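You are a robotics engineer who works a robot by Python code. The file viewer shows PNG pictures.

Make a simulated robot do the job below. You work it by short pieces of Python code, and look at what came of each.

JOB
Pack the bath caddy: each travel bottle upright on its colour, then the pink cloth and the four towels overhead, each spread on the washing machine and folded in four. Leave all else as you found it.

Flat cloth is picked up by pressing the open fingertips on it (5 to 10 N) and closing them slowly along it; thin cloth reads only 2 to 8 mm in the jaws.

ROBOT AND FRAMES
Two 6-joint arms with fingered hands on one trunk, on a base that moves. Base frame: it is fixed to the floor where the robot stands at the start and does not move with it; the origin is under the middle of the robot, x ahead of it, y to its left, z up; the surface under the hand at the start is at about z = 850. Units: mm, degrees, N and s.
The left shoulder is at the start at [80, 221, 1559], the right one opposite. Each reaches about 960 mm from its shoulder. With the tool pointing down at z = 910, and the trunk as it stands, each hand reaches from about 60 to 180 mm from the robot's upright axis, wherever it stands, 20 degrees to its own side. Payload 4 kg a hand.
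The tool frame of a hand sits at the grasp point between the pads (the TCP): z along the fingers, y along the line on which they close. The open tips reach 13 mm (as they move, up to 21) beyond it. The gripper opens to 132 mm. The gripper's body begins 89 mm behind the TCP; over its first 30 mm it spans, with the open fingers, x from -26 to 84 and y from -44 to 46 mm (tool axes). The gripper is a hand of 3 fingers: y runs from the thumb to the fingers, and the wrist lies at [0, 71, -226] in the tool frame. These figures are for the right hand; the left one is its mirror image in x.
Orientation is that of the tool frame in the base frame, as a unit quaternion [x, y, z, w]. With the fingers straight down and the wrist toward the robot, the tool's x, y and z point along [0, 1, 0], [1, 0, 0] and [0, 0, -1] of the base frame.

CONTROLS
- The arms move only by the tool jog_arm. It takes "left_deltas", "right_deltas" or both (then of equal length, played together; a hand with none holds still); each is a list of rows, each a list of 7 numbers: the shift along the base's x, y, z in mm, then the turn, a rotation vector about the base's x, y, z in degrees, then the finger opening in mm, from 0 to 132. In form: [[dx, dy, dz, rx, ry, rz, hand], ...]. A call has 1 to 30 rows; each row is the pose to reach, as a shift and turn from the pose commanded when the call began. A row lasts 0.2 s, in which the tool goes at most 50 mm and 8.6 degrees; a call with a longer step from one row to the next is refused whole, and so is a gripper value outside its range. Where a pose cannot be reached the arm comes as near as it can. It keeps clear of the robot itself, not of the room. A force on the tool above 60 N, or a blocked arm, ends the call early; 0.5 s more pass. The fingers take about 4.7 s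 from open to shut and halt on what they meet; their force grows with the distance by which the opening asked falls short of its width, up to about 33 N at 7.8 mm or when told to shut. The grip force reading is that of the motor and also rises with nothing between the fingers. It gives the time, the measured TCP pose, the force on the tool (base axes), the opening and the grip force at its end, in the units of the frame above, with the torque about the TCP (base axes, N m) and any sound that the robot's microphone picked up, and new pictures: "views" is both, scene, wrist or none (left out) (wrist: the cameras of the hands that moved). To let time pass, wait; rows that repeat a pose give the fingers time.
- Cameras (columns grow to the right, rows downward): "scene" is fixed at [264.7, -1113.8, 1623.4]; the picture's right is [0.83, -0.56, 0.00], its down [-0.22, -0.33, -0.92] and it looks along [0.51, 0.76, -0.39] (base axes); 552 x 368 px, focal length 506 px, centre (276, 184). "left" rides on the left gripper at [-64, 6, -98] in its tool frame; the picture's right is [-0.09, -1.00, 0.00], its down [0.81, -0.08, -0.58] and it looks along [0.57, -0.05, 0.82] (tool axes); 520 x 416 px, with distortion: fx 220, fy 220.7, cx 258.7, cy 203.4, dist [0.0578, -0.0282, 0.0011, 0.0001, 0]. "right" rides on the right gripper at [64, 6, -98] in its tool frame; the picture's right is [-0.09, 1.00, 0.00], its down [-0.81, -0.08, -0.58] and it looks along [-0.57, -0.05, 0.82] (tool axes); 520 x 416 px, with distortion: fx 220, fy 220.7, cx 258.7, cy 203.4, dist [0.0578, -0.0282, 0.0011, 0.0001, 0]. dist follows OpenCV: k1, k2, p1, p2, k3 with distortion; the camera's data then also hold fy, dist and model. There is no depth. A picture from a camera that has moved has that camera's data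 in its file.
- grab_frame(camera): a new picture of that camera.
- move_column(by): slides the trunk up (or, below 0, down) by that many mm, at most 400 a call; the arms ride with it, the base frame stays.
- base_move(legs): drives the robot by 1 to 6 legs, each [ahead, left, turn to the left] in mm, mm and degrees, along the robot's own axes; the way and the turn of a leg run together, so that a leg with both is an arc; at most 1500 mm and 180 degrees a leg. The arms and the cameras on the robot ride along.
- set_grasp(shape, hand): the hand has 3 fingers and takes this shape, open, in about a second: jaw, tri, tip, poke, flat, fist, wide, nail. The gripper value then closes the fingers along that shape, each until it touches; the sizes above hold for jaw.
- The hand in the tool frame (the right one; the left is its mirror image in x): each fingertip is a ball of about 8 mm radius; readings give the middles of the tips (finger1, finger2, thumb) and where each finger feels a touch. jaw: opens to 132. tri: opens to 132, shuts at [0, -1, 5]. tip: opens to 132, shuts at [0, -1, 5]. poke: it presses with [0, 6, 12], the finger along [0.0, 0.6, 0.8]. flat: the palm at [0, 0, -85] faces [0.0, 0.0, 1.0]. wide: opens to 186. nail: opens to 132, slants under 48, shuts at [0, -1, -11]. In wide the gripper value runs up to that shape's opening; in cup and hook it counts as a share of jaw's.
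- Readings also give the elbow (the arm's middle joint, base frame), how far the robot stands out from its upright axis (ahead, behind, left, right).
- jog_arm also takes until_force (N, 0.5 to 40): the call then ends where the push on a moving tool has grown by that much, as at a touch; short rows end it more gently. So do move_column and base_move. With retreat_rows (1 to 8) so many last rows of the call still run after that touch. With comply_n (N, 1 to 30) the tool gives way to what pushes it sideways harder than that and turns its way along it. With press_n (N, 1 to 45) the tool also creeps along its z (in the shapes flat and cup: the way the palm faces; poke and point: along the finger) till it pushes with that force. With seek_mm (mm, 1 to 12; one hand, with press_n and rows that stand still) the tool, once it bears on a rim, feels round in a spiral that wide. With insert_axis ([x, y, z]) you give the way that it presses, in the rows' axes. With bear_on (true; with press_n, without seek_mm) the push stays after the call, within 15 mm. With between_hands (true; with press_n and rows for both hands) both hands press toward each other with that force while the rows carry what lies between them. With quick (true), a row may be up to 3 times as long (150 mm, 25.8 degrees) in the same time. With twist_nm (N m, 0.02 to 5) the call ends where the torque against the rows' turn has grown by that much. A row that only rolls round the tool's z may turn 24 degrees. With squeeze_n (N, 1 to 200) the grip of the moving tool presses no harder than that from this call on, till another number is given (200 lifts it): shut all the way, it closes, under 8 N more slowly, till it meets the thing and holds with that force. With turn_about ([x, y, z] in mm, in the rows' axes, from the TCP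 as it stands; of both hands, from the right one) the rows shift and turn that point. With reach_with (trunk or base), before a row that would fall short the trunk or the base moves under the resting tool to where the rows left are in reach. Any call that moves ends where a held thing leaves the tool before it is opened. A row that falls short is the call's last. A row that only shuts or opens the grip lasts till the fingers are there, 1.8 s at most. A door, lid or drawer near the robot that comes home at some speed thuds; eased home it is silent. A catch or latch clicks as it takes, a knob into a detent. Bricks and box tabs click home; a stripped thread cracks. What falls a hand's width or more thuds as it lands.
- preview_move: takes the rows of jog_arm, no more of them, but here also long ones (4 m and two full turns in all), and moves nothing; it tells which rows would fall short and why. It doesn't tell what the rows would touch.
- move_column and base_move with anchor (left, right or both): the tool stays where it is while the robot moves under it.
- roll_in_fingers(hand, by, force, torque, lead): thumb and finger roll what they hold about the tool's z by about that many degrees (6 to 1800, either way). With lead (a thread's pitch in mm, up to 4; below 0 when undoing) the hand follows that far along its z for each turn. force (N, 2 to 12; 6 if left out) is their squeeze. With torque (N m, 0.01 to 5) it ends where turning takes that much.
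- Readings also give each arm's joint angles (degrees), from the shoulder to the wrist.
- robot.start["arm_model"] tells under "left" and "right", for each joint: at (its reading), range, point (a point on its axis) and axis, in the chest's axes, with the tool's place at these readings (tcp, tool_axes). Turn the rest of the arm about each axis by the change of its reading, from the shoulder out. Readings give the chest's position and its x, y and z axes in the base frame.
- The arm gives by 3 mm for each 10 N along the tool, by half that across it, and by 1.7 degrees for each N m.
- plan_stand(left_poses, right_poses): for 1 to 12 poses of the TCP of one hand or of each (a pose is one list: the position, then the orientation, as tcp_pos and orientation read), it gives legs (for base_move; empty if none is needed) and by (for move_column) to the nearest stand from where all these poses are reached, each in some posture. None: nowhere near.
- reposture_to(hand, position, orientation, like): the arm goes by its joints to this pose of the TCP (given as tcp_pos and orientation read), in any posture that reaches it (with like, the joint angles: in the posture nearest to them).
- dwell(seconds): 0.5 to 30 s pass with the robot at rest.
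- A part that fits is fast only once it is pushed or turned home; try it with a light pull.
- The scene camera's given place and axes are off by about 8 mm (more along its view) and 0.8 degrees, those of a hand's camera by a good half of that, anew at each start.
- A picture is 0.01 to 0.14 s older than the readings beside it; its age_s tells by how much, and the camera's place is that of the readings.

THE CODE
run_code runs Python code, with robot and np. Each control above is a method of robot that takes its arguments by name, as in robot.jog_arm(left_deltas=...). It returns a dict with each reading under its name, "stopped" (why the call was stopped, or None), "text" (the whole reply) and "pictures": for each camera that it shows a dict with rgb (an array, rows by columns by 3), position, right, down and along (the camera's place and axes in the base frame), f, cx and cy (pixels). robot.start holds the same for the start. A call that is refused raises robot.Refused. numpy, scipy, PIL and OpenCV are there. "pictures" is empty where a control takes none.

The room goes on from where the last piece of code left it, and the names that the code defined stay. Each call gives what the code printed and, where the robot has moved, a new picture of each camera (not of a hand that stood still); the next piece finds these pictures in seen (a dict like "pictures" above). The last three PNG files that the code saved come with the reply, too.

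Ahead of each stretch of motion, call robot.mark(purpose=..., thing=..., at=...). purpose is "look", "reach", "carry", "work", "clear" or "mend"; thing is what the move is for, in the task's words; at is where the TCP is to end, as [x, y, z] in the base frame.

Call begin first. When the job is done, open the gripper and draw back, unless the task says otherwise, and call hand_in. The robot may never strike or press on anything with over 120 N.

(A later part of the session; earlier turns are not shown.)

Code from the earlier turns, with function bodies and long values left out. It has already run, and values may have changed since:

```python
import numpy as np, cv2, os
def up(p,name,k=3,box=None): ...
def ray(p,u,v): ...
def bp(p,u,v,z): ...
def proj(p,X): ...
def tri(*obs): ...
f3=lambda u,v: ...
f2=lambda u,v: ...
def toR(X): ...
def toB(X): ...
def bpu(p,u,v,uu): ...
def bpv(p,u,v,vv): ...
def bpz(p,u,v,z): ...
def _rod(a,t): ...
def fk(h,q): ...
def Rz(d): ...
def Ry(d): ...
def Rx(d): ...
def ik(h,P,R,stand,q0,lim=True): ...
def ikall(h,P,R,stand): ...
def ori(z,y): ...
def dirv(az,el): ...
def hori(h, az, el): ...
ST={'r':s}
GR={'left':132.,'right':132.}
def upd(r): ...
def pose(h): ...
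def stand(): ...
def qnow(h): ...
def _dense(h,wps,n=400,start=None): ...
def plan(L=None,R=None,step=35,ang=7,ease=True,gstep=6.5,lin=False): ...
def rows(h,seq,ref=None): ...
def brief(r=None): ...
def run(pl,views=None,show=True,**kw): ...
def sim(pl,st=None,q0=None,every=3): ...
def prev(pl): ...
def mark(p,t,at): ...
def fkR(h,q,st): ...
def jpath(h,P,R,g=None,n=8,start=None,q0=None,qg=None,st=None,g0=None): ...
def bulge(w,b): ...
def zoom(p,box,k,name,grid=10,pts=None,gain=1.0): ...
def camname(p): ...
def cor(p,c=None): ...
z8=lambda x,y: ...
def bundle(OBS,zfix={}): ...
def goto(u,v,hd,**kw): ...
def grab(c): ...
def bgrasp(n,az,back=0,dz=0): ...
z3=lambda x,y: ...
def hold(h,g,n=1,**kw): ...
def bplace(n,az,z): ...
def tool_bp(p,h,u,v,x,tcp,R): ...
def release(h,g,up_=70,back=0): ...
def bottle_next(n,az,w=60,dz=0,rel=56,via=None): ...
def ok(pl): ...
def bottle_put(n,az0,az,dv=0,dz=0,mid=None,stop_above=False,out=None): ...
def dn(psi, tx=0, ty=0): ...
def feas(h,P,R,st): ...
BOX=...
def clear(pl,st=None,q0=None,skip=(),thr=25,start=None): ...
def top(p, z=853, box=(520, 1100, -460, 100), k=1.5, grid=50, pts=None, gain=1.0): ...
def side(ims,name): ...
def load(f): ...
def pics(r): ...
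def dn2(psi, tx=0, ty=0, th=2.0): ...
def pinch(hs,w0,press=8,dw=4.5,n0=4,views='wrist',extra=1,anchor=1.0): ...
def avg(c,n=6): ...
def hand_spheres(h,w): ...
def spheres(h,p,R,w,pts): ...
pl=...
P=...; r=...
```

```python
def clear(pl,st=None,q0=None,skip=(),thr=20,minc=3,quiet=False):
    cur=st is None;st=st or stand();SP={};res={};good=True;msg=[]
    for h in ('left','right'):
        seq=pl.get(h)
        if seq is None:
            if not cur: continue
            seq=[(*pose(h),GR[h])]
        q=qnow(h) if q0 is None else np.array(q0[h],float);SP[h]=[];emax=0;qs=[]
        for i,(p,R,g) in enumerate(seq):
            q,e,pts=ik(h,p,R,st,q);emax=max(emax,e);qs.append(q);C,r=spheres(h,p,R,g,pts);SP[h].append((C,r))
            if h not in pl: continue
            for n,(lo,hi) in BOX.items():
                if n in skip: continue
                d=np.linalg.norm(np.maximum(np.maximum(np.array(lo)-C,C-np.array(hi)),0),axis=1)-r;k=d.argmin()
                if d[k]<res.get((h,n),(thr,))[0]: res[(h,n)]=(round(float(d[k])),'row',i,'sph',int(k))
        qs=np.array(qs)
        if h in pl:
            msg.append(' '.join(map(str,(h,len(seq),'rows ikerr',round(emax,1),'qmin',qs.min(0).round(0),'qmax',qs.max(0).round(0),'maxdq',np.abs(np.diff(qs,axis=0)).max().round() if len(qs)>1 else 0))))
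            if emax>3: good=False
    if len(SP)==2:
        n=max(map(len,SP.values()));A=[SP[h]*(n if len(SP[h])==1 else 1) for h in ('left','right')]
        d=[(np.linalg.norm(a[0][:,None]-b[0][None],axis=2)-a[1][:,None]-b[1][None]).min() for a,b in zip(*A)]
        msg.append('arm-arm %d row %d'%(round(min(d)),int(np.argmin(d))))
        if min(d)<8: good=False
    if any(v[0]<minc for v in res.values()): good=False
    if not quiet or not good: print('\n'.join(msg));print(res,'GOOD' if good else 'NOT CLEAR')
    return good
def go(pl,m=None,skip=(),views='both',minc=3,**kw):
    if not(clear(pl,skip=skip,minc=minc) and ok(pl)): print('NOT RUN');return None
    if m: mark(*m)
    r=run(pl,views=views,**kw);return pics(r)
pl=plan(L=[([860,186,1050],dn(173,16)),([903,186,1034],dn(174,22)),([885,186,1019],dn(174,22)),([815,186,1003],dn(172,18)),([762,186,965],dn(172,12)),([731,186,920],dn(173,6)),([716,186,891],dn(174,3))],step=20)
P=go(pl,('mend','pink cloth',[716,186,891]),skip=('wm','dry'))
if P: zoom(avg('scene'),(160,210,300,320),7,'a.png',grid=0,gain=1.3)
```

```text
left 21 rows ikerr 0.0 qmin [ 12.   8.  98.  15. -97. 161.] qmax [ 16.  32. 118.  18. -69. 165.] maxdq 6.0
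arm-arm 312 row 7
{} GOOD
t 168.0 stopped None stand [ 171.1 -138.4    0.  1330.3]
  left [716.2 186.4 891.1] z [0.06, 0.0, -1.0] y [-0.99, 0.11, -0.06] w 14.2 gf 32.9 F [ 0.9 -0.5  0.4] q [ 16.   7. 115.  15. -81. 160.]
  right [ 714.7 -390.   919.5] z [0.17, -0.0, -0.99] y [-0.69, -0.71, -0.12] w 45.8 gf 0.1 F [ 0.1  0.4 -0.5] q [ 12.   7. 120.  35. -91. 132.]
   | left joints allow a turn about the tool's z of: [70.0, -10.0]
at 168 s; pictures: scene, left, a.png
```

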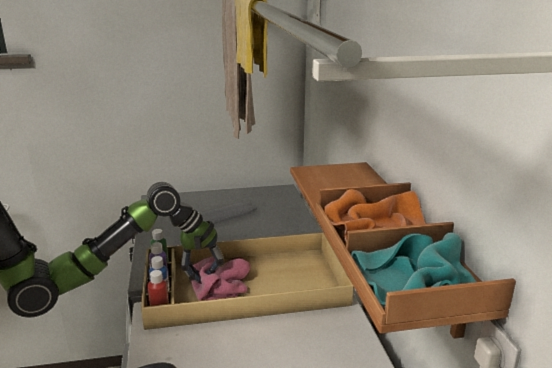

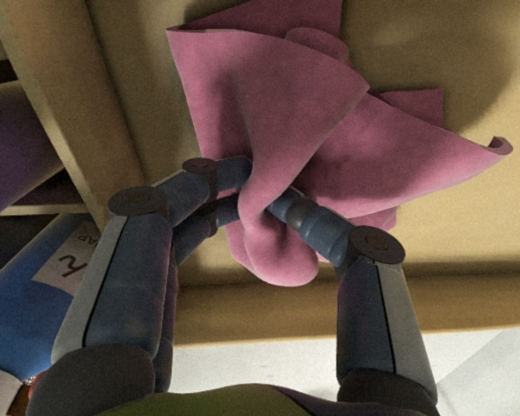

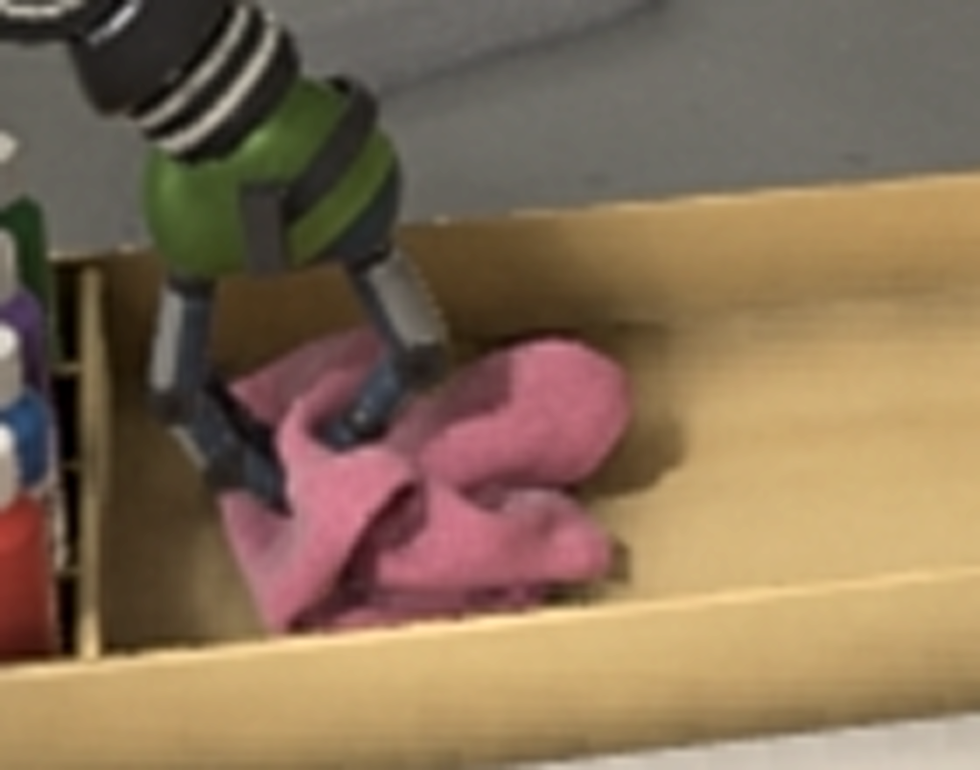

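```python
pl=plan(L=[([728,186,935],dn(173,3)),([745,186,1000],dn(171,3)),([738,186,1058],dn(169,4))],step=22)
P=go(pl,('mend','pink cloth',[738,186,1058]),skip=('wm','dry'))
if P: zoom(avg('scene'),(160,180,300,320),7,'a.png',grid=0,gain=1.3)
```

```text
left 9 rows ikerr 0.0 qmin [  16.    9.  115.   15. -105.  161.] qmax [ 16.  26. 121.  19. -83. 164.] maxdq 3.0
arm-arm 312 row 4
{} GOOD
t 170.3 stopped None stand [ 171.1 -138.4    0.  1330.3]
  left [ 737.6  185.7 1057.9] z [0.07, -0.0, -1.0] y [-0.98, 0.18, -0.07] w 14.2 gf 33.3 F [ 0.1 -0.2 -1. ] q [  17.   26.  122.   19. -106.  165.]
  right [ 714.6 -389.9  919.5] z [0.17, -0.0, -0.99] y [-0.69, -0.71, -0.12] w 45.8 gf 0.1 F [ 0.  -0.1 -0.2] q [ 12.   7. 120.  35. -91. 132.]
   | left joints allow a turn about the tool's z of: [30.0, -10.0]
at 171 s; pictures: scene, left, a.png
```

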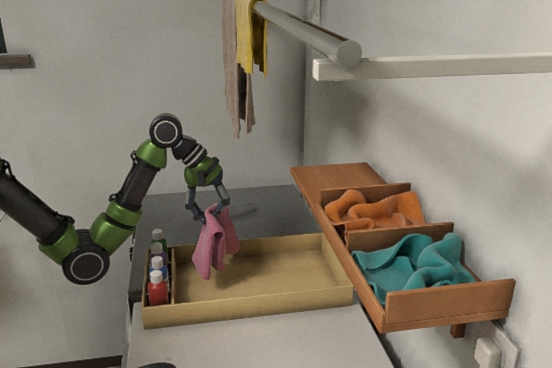

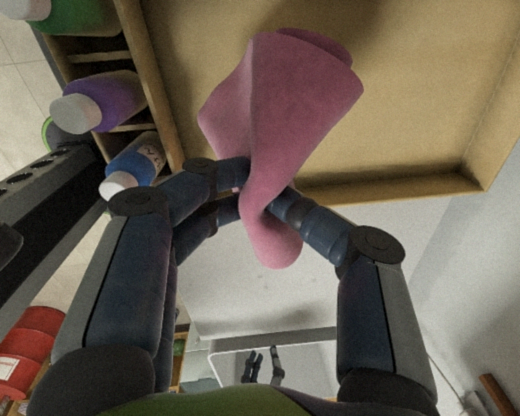

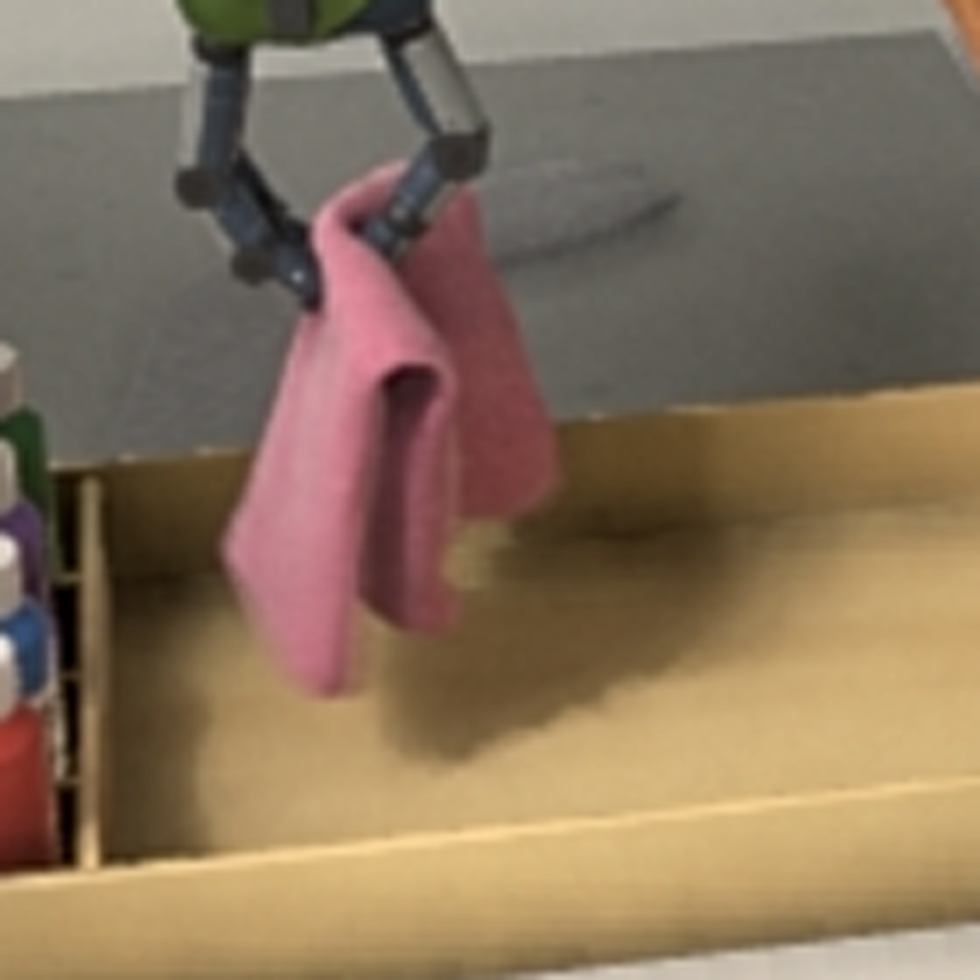

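```python
pl=plan(L=[([738,186,1030],dn(171,3)),([760,186,1016],dn(172,2)),([820,186,1000],dn(174,0)),([870,186,962],dn(175,0)),([908,186,916],dn(176,0)),([935,186,887],dn(176,0))],step=18)
P=go(pl,('mend','pink cloth',[935,186,887]),skip=('wm','dry'))
if P: zoom(avg('scene'),(200,210,340,320),7,'a.png',grid=0,gain=1.3)
```

```text
left 17 rows ikerr 0.0 qmin [  10.   23.   60.   10. -104.  165.] qmax [ 16.  42. 120.  18. -63. 166.] maxdq 6.0
arm-arm 312 row 16
{} GOOD
t 176.2 stopped None stand [ 171.1 -138.4    0.  1330.4]
  left [935.4 185.8 889.2] z [0.0, -0.0, -1.0] y [-1.0, 0.07, -0.0] w 14.1 gf 33.0 F [-1.4 -0.5  4.4] q [ 10.  41.  62.  10. -65. 164.]
  right [ 714.  -390.   919.6] z [0.17, 0.0, -0.99] y [-0.69, -0.71, -0.12] w 45.8 gf 0.2 F [-0.1  0.4 -0.2] q [ 12.   7. 120.  35. -91. 132.]
   | left joints allow a turn about the tool's z of: [70.0, 0.0]
at 176 s; pictures: scene, left, a.png
```

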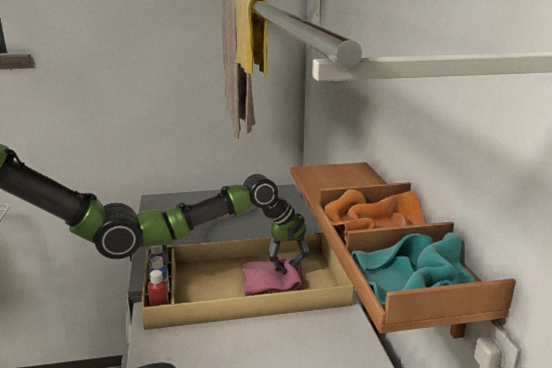

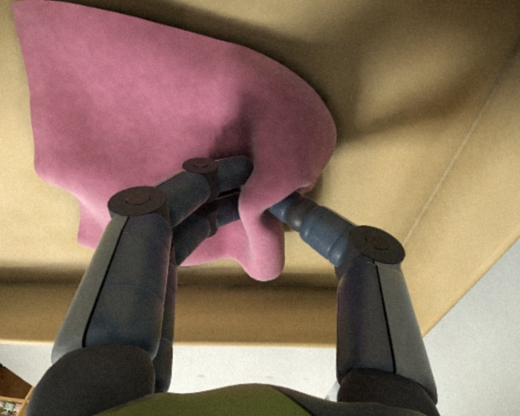

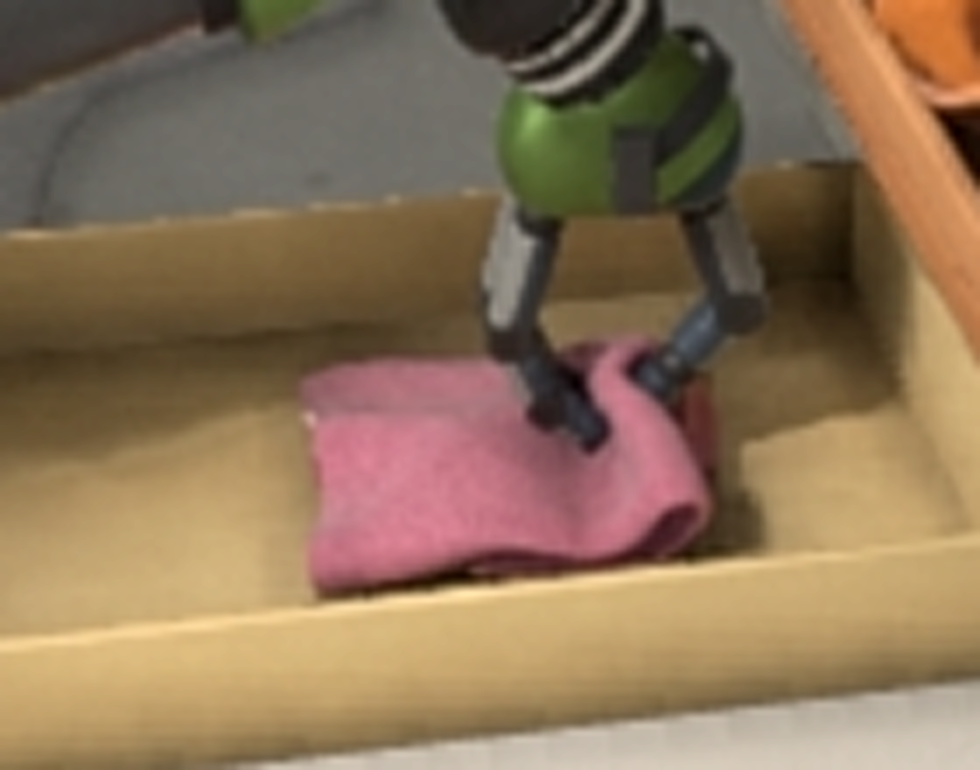

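```python
a,Ra=pose('left');GR['left']=12;y=Ra[:,1]
pl=plan(L=[(a-y*7+[0,0,2],Ra,28),(a-y*10+[0,0,14],Ra,42),(a+[-30,0,50],dn(165,3),44),([850,184,965],dn(140,3),44)],step=22,gstep=8)
P=go(pl,('mend','pink cloth',[850,184,965]),skip=('wm','dry'))
if P:
    zoom(avg('scene'),(220,235,330,310),9,'a.png',grid=0,gain=1.3)
    side([top(P[h],z=868,box=(760,1040,40,340),k=2.5,gain=1.3) for h in ('left','scene')],'c.png')
```

```text
left 11 rows ikerr 0.0 qmin [ 10.  34.  57.  10. -92. 134.] qmax [ 15.  44.  87.  33. -63. 165.] maxdq 7.0
arm-arm 312 row 3
{('left', 'taupe'): (19, 'row', 10, 'sph', 18)} GOOD
t 179.3 stopped None stand [ 171.1 -138.4    0.  1330.3]
  left [850.1 183.9 962.8] z [0.05, -0.0, -1.0] y [-0.76, 0.64, -0.04] w 43.3 gf 0.1 F [ 0.9  0.2 -0.4] q [ 16.  33.  89.  33. -93. 134.]
  right [ 714.7 -389.8  919.6] z [0.17, -0.0, -0.99] y [-0.69, -0.71, -0.12] w 45.8 gf 0.0 F [-0.3  0.1 -0.3] q [ 12.   7. 120.  35. -91. 132.]
   | left joints allow a turn about the tool's z of: [40.0, -40.0]
at 179 s; pictures: scene, left, a.png, c.png
```

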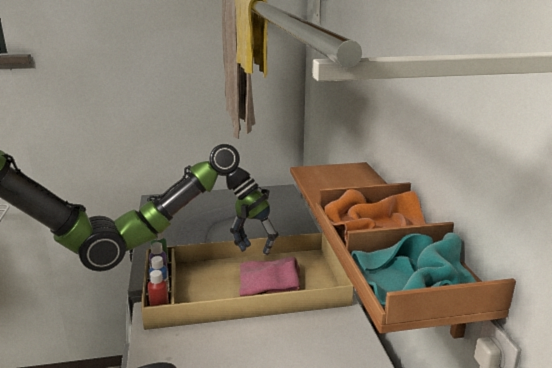

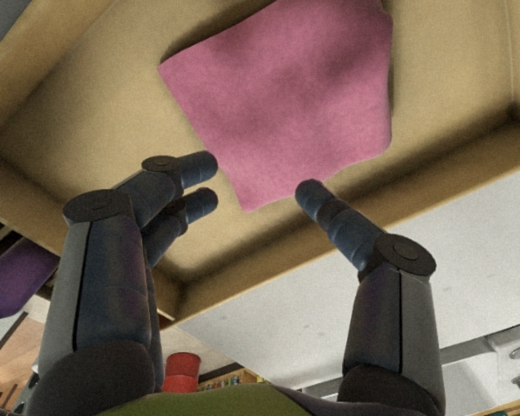

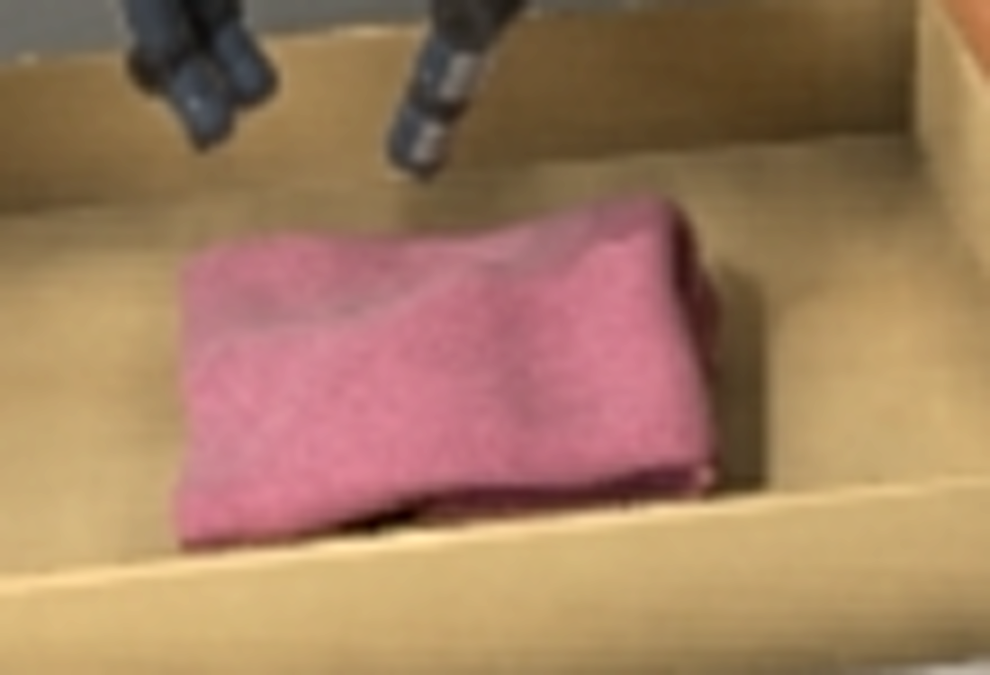

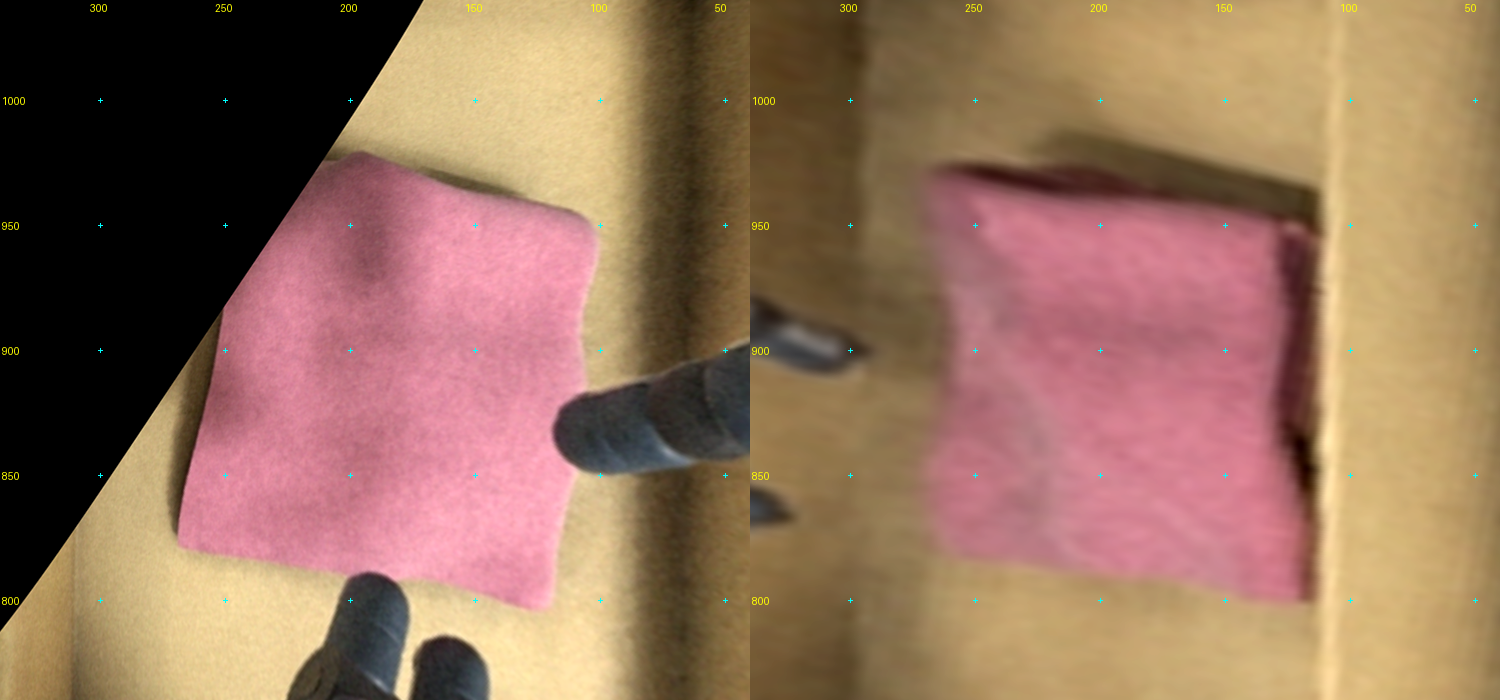

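```python
def lean(psi,a,th=0.0):
    # fingers down, closing axis level toward psi; then turned about the closing axis by a (fingers toward tool +x for a>0)
    return ori([0,0,-1],dirv(psi,0))@Ry(a)@Rx(-th)
def lo(h,psi,out,tx=0,th=0.0):
    # psi given as for the left hand; out: wrist leans to the camera side; tx: extra lean of fingers toward +u
    R=lean(psi,out,th) if h=='left' else lean(-psi,-out,th)
    return Ry(-tx)@R
print(np.round(lo('left',170,15)[:,2],2).tolist(),np.round(lo('right',170,15)[:,2],2).tolist())
for cz in (1330,1400,1480):
  st=(175,190,0,cz)
  for psi,out in ((150,15),(160,15),(160,25),(170,25)):
    o=[]
    for P_,tx in (([845,248,872],0),([740,248,1170],15),([690,248,1160],15),([850,248,1010],5),([715,248,885],0)):
        q,e_,pts=ik('left',P_,lo('left',psi,out,tx),st,np.array([0,40,60,10,-80,150.]));o.append('%4d/%4d e%3d'%(q[4],q[5],e_))
    print(cz,psi,out,o)
```

```text
[-0.04, -0.25, -0.97] [-0.04, 0.25, -0.97]
1330 150 15 [' -73/ 163 e  0', '-108/ 172 e 37', '-111/ 172 e 49', ' -86/ 169 e  0', ' -83/ 170 e  0']
1330 160 15 [' -70/ 172 e  4', '-106/ 172 e 70', '-111/ 172 e 78', ' -83/ 172 e 27', ' -79/ 172 e 30']
1330 160 25 [' -70/ 172 e  0', ' -98/ 172 e 99', ' -98/ 172 e110', ' -82/ 172 e 34', ' -78/ 172 e 29']
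1330 170 25 [' -65/ 172 e 40', ' -92/ 172 e133', ' -90/ 172 e141', ' -76/ 172 e 74', ' -72/ 172 e 65']
1400 150 15 [' -63/ 157 e  0', ' -99/ 172 e 17', '-101/ 172 e 27', ' -78/ 165 e  0', ' -73/ 165 e  0']
1400 160 15 [' -60/ 169 e  0', ' -95/ 172 e 55', ' -97/ 172 e 63', ' -75/ 172 e 12', ' -69/ 172 e 13']
1400 160 25 [' -60/ 166 e  0', ' -90/ 172 e 72', ' -90/ 172 e 78', ' -74/ 172 e 12', ' -69/ 172 e  5']
1400 170 25 [' -56/ 172 e 18', ' -83/ 172 e106', ' -81/ 172 e110', ' -69/ 172 e 52', ' -63/ 172 e 42']
1480 150 15 [' -50/ 148 e  0', ' -89/ 171 e  0', ' -90/ 172 e  1', ' -68/ 160 e  0', ' -61/ 159 e  0']
1480 160 15 [' -47/ 162 e  0', ' -84/ 172 e 35', ' -84/ 172 e 40', ' -64/ 171 e  0', ' -57/ 171 e  0']
1480 160 25 [' -48/ 155 e  0', ' -82/ 172 e 40', ' -82/ 172 e 44', ' -65/ 169 e  0', ' -58/ 166 e  0']
1480 170 25 [' -44/ 169 e  0', ' -74/ 172 e 75', ' -73/ 172 e 76', ' -60/ 172 e 27', ' -53/ 172 e 17']
at 179 s; pictures: none, as the robot has not moved
```

```python
mark('mend','pink cloth',[850,184,963])
for h in ('left','right'):
    r=upd(robot.set_grasp(shape='tip',hand=h));GR[h]=r[h+'_grip_width'];print(h,r[h+'_fingertips'],r[h+'_grip_width'])
brief(r)
```

```text
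left [[-11.8, 71.9, 5.3], [12.3, 72.3, 6.4], [0.1, -73.1, 4.7]] 130.5
right [[12.1, 72.3, 5.8], [-11.6, 71.5, 5.7], [0.3, -74.3, 5.6]] 131.1
t 181.1 stopped None stand [ 171.1 -138.4    0.  1330.3]
  left [850.1 184.3 962.9] z [0.05, 0.0, -1.0] y [-0.76, 0.64, -0.04] w 131.9 gf 0.1 F [ 0.5  0.  -0.5] q [ 16.  33.  89.  33. -93. 134.]
  right [ 714.7 -389.8  919.5] z [0.17, -0.0, -0.99] y [-0.69, -0.71, -0.12] w 131.1 gf 0.1 F [-0.2  0.5 -0.4] q [ 12.   7. 120.  35. -91. 132.]
at 181 s; pictures: scene, right, left
```

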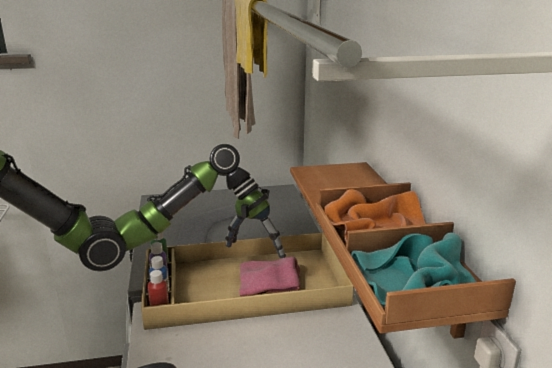

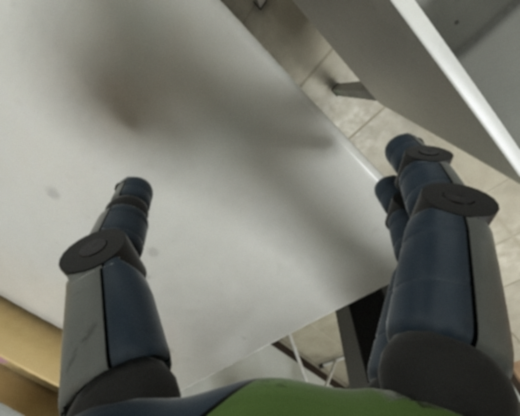

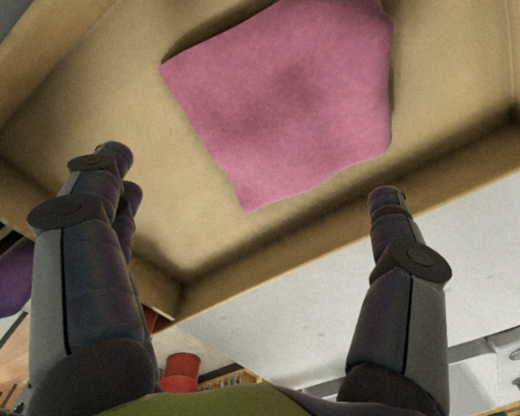

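```python
mark('mend','pink cloth',[845,238,1000])
r=upd(robot.move_column(by=100));brief(r)
dv=190-stand()[1]
pl=plan(L=[([835,40,1030],lo('left',138,8),80),([838,238-dv,990],lo('left',136,15,th=5),36)],R=[([770,-290,1010],lo('right',142,8),80),([824,138-dv,990],lo('right',142,15,th=5),36)],gstep=6.5)
P=go(pl,views=None)
print(ST['r']['left_fingertips'],ST['r']['right_fingertips'])
```

```text
t 182.8 stopped None stand [ 171.1 -138.4    0.  1430.3]
  left [ 850.1  183.9 1062. ] z [0.05, 0.0, -1.0] y [-0.76, 0.64, -0.04] w 131.9 gf 0.1 F [ 0.4 -0.1 -0.5] q [ 16.  33.  89.  33. -93. 134.]
  right [ 714.5 -389.8 1018.4] z [0.17, -0.0, -0.99] y [-0.69, -0.71, -0.12] w 131.3 gf 0.0 F [-0.2  0.4 -0.1] q [ 12.   6. 120.  35. -91. 132.]
left 16 rows ikerr 0.0 qmin [ -9.  32.  68.  30. -92. 135.] qmax [ 15.  38.  88.  33. -83. 152.] maxdq 3.0
right 16 rows ikerr 0.0 qmin [ -9.   8.  75.  28. -91. 133.] qmax [ 11.  34. 118.  34. -83. 159.] maxdq 4.0
arm-arm 21 row 15
{('left', 'taupe'): (19, 'row', 0, 'sph', 18)} GOOD
t 186.7 stopped None stand [ 171.1 -138.4    0.  1430.3]
  left [838.1 -90.8 990.7] z [-0.24, -0.12, -0.96] y [-0.7, 0.71, 0.09] w 33.8 gf 0.0 F [ 0.9 -0.   0.6] q [ -9.  37.  70.  30. -84. 153.]
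  right [ 824.4 -190.1  991.2] z [-0.23, 0.15, -0.96] y [-0.77, -0.63, 0.08] w 33.8 gf 0.1 F [0.2 0.8 0.2] q [ -9.  33.  77.  28. -84. 159.]
   | left joints allow a turn about the tool's z of: [80.0, -20.0]
   | right joints allow a turn about the tool's z of: [10.0, -80.0]
[[-12.3, 24.7, 4.7], [12.1, 25.0, 5.3], [0.0, -25.2, 4.8]] [[11.8, 22.7, 5.6], [-12.0, 23.9, 3.4], [0.3, -22.4, 3.5]]
at 187 s; pictures: scene, right, left
```

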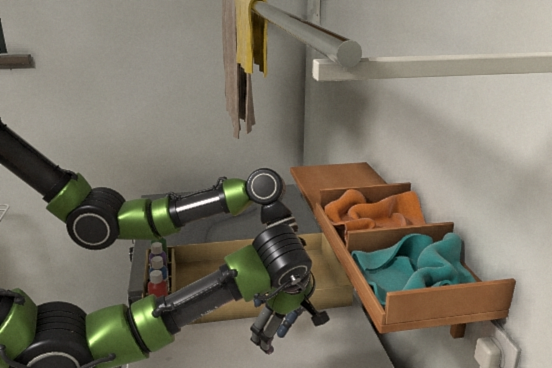

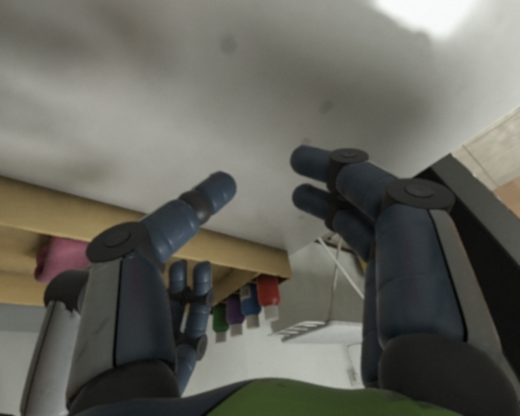

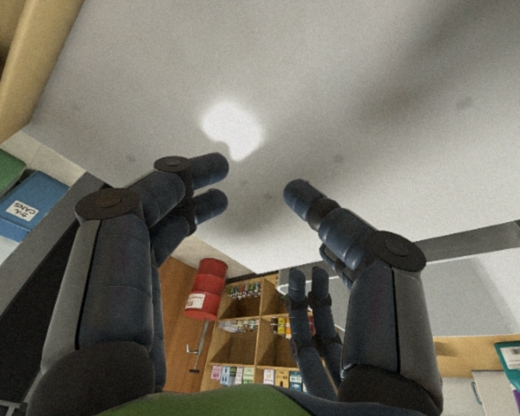

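```python
a,Ra=pose('left');b,Rb=pose('right')
pl=plan(L=[([a[0]-8,a[1],938],Ra,36)],R=[([b[0]-8,b[1],938],Rb,36)],step=25)
st=(173,190,0,1430)
print(clear({h:[(p+[0,328,0],R,g) for p,R,g in v[-1:]] for h,v in pl.items()},st=st))
P=go(pl,views=None)
r=goto(173,190,0);P=pics(r);P['left']=grab('left');P['right']=grab('right')
side([top(P[h],z=866,box=(760,1040,40,340),k=2.5,gain=1.3) for h in ('left','right')],'c.png')
```

```text
left 1 rows ikerr 0.0 qmin [ -9.  35.  64.  31. -77. 149.] qmax [ -9.  35.  64.  31. -77. 149.] maxdq 0
right 1 rows ikerr 0.0 qmin [ -9.  31.  71.  28. -77. 156.] qmax [ -9.  31.  71.  28. -77. 156.] maxdq 0
arm-arm 20 row 0
{('left', 'taupe'): (8, 'row', 0, 'sph', 18)} GOOD
True
left 4 rows ikerr 0.0 qmin [ -9.  35.  63.  30. -82. 149.] qmax [ -9.  37.  67.  31. -77. 152.] maxdq 2.0
right 4 rows ikerr 0.0 qmin [ -9.  31.  70.  28. -82. 155.] qmax [ -9.  33.  74.  28. -76. 158.] maxdq 2.0
arm-arm 20 row 3
{} GOOD
t 188.3 stopped None stand [ 171.1 -138.4    0.  1430.3]
  left [830.4 -89.7 938.2] z [-0.24, -0.12, -0.96] y [-0.7, 0.71, 0.09] w 35.5 gf 0.2 F [ 1.2 -0.5  1.2] q [ -9.  34.  66.  31. -78. 150.]
  right [ 816.3 -190.7  937.5] z [-0.23, 0.15, -0.96] y [-0.77, -0.63, 0.08] w 35.9 gf 0.0 F [-0.1  0.5 -0.8] q [ -9.  30.  73.  28. -77. 156.]
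   | left joints allow a turn about the tool's z of: [70.0, -20.0]
   | right joints allow a turn about the tool's z of: [10.0, -90.0]
t 190.7 stopped None stand [ 178.5  196.3   -0.1 1430.3]
  left [832.5 242.9 938.2] z [-0.24, -0.12, -0.96] y [-0.7, 0.71, 0.09] w 35.5 gf 0.1 F [0.8 0.  0.7] q [ -9.  34.  66.  31. -78. 150.]
  right [818.8 142.3 937.5] z [-0.23, 0.15, -0.96] y [-0.77, -0.63, 0.08] w 35.9 gf 0.0 F [ 0.3 -0.1 -0.1] q [ -9.  30.  73.  28. -77. 156.]
at 191 s; pictures: scene, right, left, c.png
```

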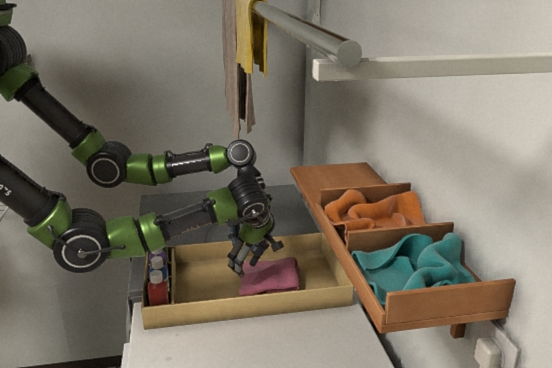

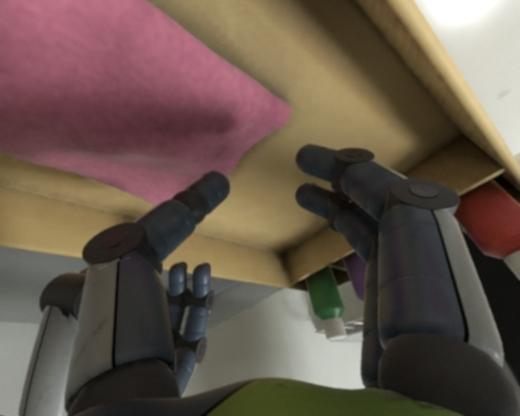

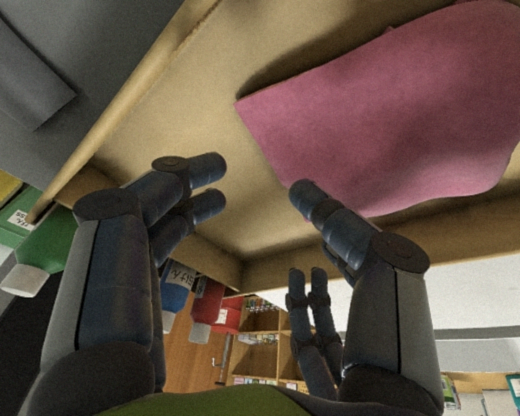

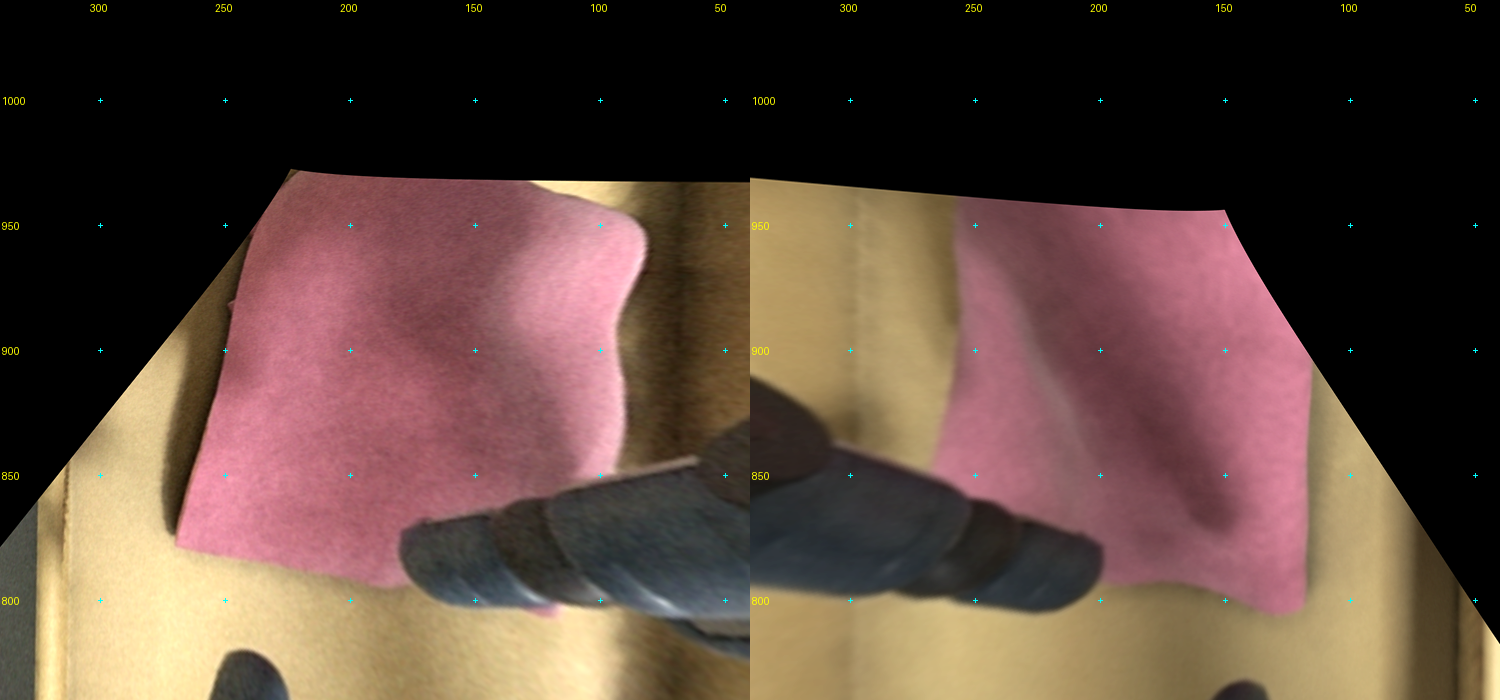

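```python
pl=plan(L=[([848,236,905],lo('left',146,5,th=3),36),([848,235,882],lo('left',146,5,th=3),36)],R=[([833,146,905],lo('right',148,5,th=3),36),([833,147,882],lo('right',148,5,th=3),36)],step=18)
P=go(pl,views=None,skip=('wm','dry'))
if P is not None:
    r=pinch(['left','right'],36,press=8,anchor=0,n0=4,views='both');P=pics(r)
```

```text
left 5 rows ikerr 0.0 qmin [-13.  30.  63.  18. -75. 151.] qmax [-10.  34.  67.  28. -61. 158.] maxdq 5.0
right 5 rows ikerr 0.0 qmin [-13.  27.  68.  17. -75. 156.] qmax [-10.  30.  72.  26. -62. 160.] maxdq 5.0
arm-arm 14 row 4
{('left', 'taupe'): (13, 'row', 0, 'sph', 18)} GOOD
t 192.2 stopped None stand [ 178.6  196.5   -0.1 1430.4]
  left [847.3 236.6 882.8] z [-0.09, -0.05, -0.99] y [-0.82, 0.56, 0.05] w 35.7 gf 0.1 F [ 0.4 -0.   1.1] q [-13.  30.  64.  19. -61. 157.]
  right [834.  149.8 886.3] z [-0.08, 0.05, -1.0] y [-0.85, -0.53, 0.04] w 36.3 gf 0.1 F [0.7 0.9 7.7] q [-13.  27.  70.  17. -63. 160.]
   | left joints allow a turn about the tool's z of: [70.0, -10.0]
   | right joints allow a turn about the tool's z of: [10.0, -90.0]
t 199.2 stopped None stand [ 178.6  196.5   -0.1 1430.3]
  left [847.2 236.2 874.5] z [-0.09, -0.05, -0.99] y [-0.83, 0.56, 0.05] w 11.8 gf 33.4 F [ 1.  -0.5  8. ] q [-13.  30.  62.  19. -60. 156.]
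  right [831.6 149.2 872.8] z [-0.09, 0.05, -0.99] y [-0.84, -0.53, 0.05] w 2.3 gf 33.0 F [-0.9 -0.3  3.6] q [-13.  27.  67.  17. -61. 159.]
   | left joints allow a turn about the tool's z of: [70.0, -10.0]
   | right joints allow a turn about the tool's z of: [10.0, -80.0]
left tips [[-11.6, 10.8, 2.4], [12.6, 9.0, 3.4], [0.3, -6.9, -0.7]]
right tips [[11.6, 2.3, 1.0], [-11.7, 2.5, 2.3], [0.1, 2.1, -2.1]]
at 199 s; pictures: scene, right, left
```

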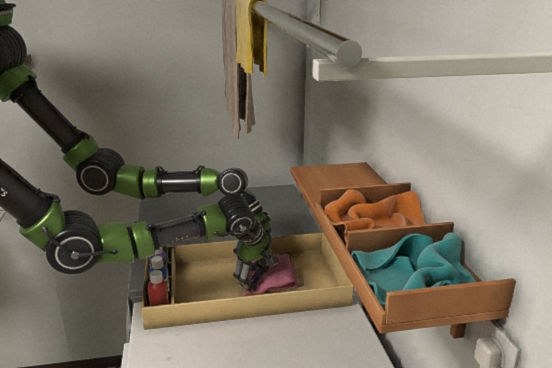

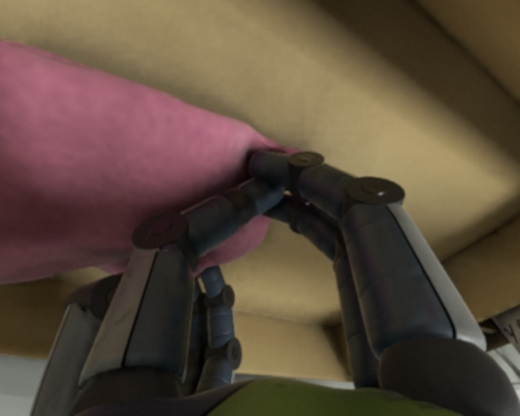

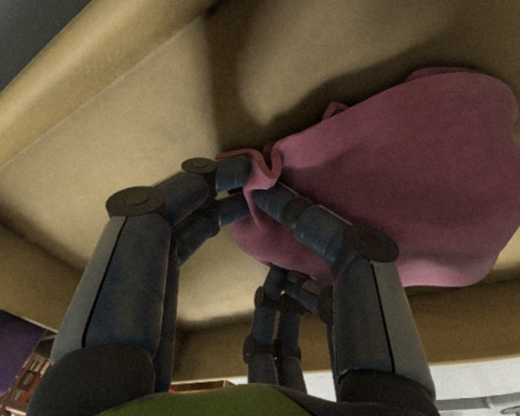

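```python
b,Rb=pose('right');GR['right']=3
pl=plan(R=[(b+[0,-2,14],Rb,8),([818,138,905],lo('right',148,3,th=0),32)],step=15,gstep=8)
P=go(pl,views='both',skip=('wm','dry'))
P['left']=grab('left')
side([top(P[h],z=868,box=(760,1000,60,300),k=3,gain=1.5,grid=20) for h in ('left','right')],'c.png')
zoom(P['left'],(170,60,520,330),3,'a.png',grid=0,gain=1.7)
```

```text
right 5 rows ikerr 0.0 qmin [-13.  22.  68.  16. -65. 159.] qmax [-13.  27.  80.  17. -62. 160.] maxdq 3.0
arm-arm 20 row 0
{} GOOD
t 201.3 stopped None stand [ 178.6  196.5   -0.1 1430.3]
  left [847.3 236.2 874.4] z [-0.09, -0.05, -0.99] y [-0.83, 0.56, 0.05] w 11.8 gf 33.2 F [ 1.1 -0.4  8.2] q [-13.  30.  62.  19. -60. 156.]
  right [817.8 137.5 903.7] z [-0.02, 0.04, -1.0] y [-0.85, -0.53, -0.0] w 31.9 gf 0.1 F [ 0.5  0.3 -0.1] q [-13.  22.  80.  16. -65. 160.]
   | right joints allow a turn about the tool's z of: [10.0, -150.0]
at 201 s; pictures: scene, right, c.png, a.png
```

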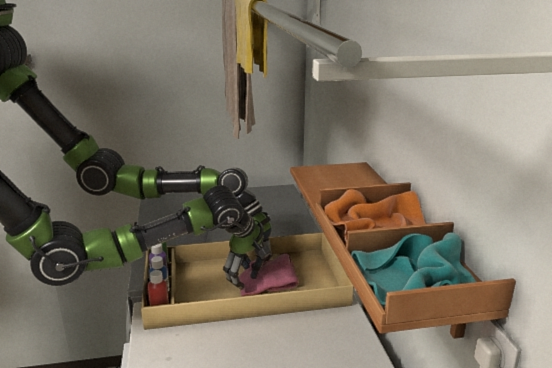

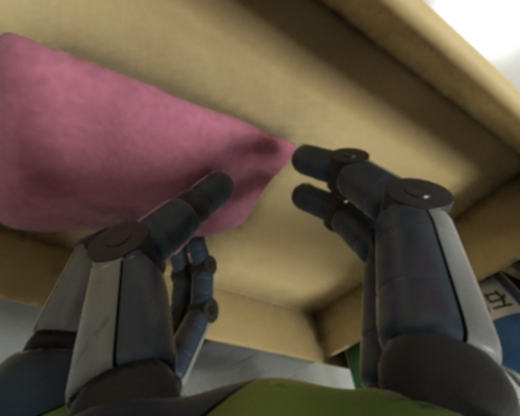

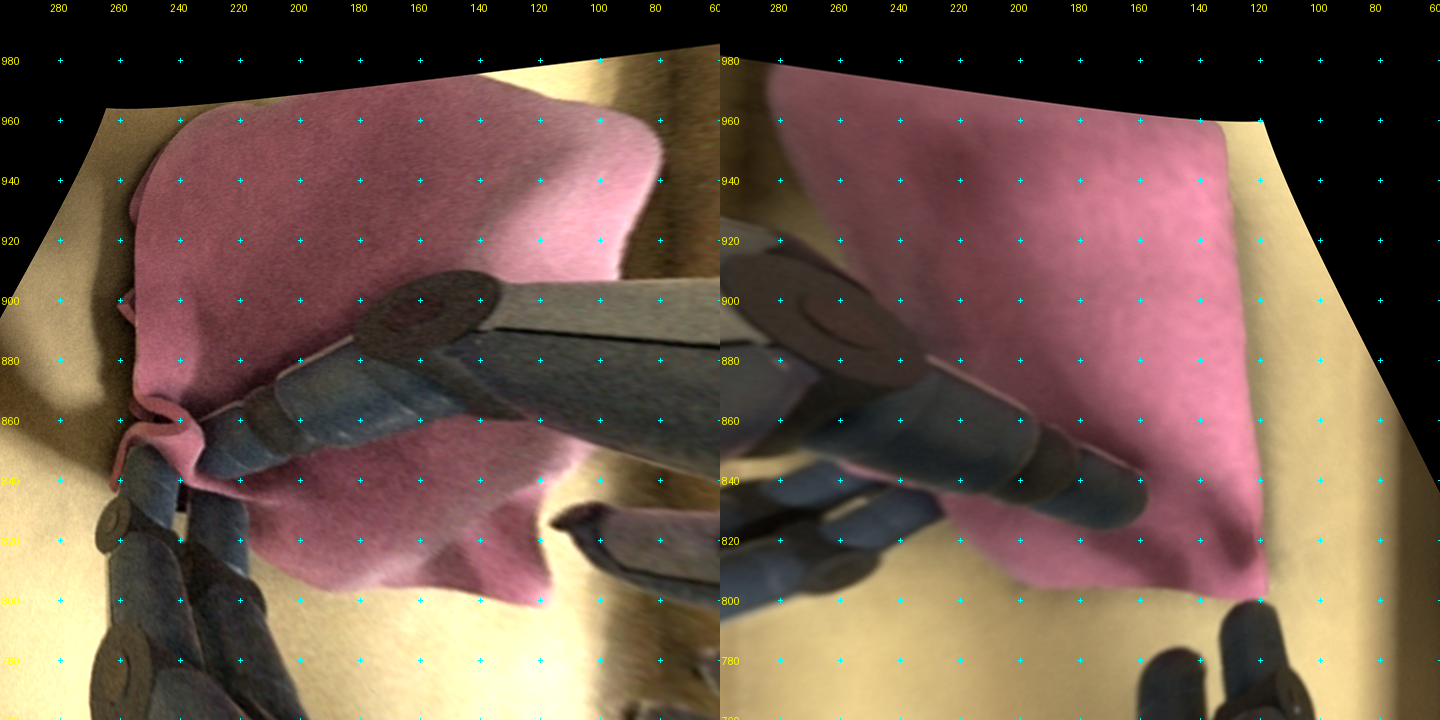

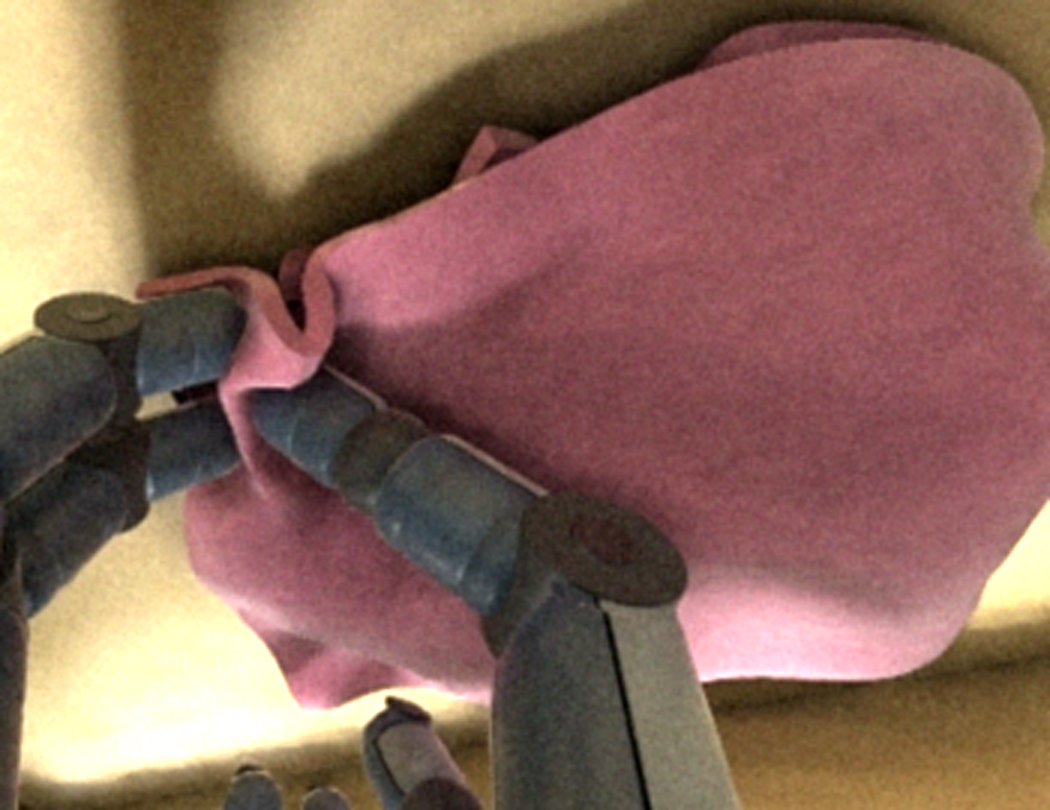

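```python
a,Ra=pose('left');b,Rb=pose('right');GR['left']=10
RL=lo('left',150,3,th=3);RR=lo('right',153,3,th=3)
pl=plan(L=[(a+[0,0,3],Ra,24),(a+[0,0,8],Ra,36),(a+[15,0,40],Ra,40)],R=[(b,Rb,32),(b+[0,0,2],Rb,34),(b+[20,0,12],Rb,40)],step=22,gstep=9)
P=go(pl,('mend','pink cloth',[955,225,885]),views=None,skip=('wm','dry'))
st=stand();st2=(st[0],st[1],st[2],1380)
for s_ in (st,st2):
  for h,P_,R_ in (('left',[955,226,884],RL),('right',[943,139,884],RR),('left',[890,230,1035],lo('left',140,0,24)),('right',[885,140,1035],lo('right',140,0,24)),('left',[720,230,892],lo('left',140,0,5)),('right',[720,140,892],lo('right',140,0,5))):
    q,e_,pts=ik(h,P_,R_,s_,np.array([0,40,60,10,-80,150.]));print(h,P_,q.round(0),round(e_,1),pts[4].round(0))
```

```text
left 6 rows ikerr 0.0 qmin [-13.  30.  62.  18. -64. 156.] qmax [-13.  33.  64.  19. -60. 158.] maxdq 2.0
right 6 rows ikerr 0.0 qmin [-13.  22.  76.  16. -65. 159.] qmax [-12.  25.  80.  16. -65. 160.] maxdq 2.0
arm-arm 28 row 5
{} GOOD
t 204.3 stopped None stand [ 178.6  196.5   -0.1 1430.2]
  left [861.8 236.5 910.4] z [-0.09, -0.05, -0.99] y [-0.82, 0.56, 0.05] w 39.7 gf 0.1 F [ 0.6 -0.3  0.2] q [-13.  33.  64.  18. -64. 158.]
  right [837.9 137.  914.9] z [-0.03, 0.04, -1.0] y [-0.85, -0.53, 0.0] w 39.3 gf 0.0 F [ 0.2 -0.  -0.2] q [-12.  25.  77.  16. -65. 159.]
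   | left joints allow a turn about the tool's z of: [70.0, -10.0]
   | right joints allow a turn about the tool's z of: [10.0, -120.0]
left [955, 226, 884] [-13.  58.  12.  21. -36. 151.] 16.5 [ 891.  270. 1117.]
right [943, 139, 884] [-11.  58.  12.  20. -36. 153.] 2.5 [ 893.  101. 1113.]
left [890, 230, 1035] [-16.  24.  92.  13. -57. 149.] 0.0 [ 749.  276. 1219.]
right [885, 140, 1035] [-14.  22.  94.  15. -59. 147.] 0.0 [ 744.   95. 1219.]
left [720, 230, 892] [-20.   5. 100.  13. -63. 158.] 0.0 [ 646.  276. 1112.]
right [720, 140, 892] [-17.   4. 101.  15. -64. 154.] 0.0 [ 646.   95. 1112.]
left [955, 226, 884] [-13.  60.  18.  18. -44. 155.] 0.0 [ 910.  266. 1113.]
right [943, 139, 884] [-11.  49.  38.  15. -53. 160.] 0.0 [ 896.  102. 1113.]
left [890, 230, 1035] [-16.  27.  96.  12. -64. 151.] 0.0 [ 749.  276. 1219.]
right [885, 140, 1035] [-14.  25.  99.  14. -66. 149.] 0.0 [ 744.   95. 1219.]
left [720, 230, 892] [-20.   7. 106.  12. -71. 159.] 0.0 [ 646.  276. 1112.]
right [720, 140, 892] [-17.   6. 107.  14. -72. 157.] 0.0 [ 646.   95. 1112.]
at 204 s; pictures: scene, right, left
```

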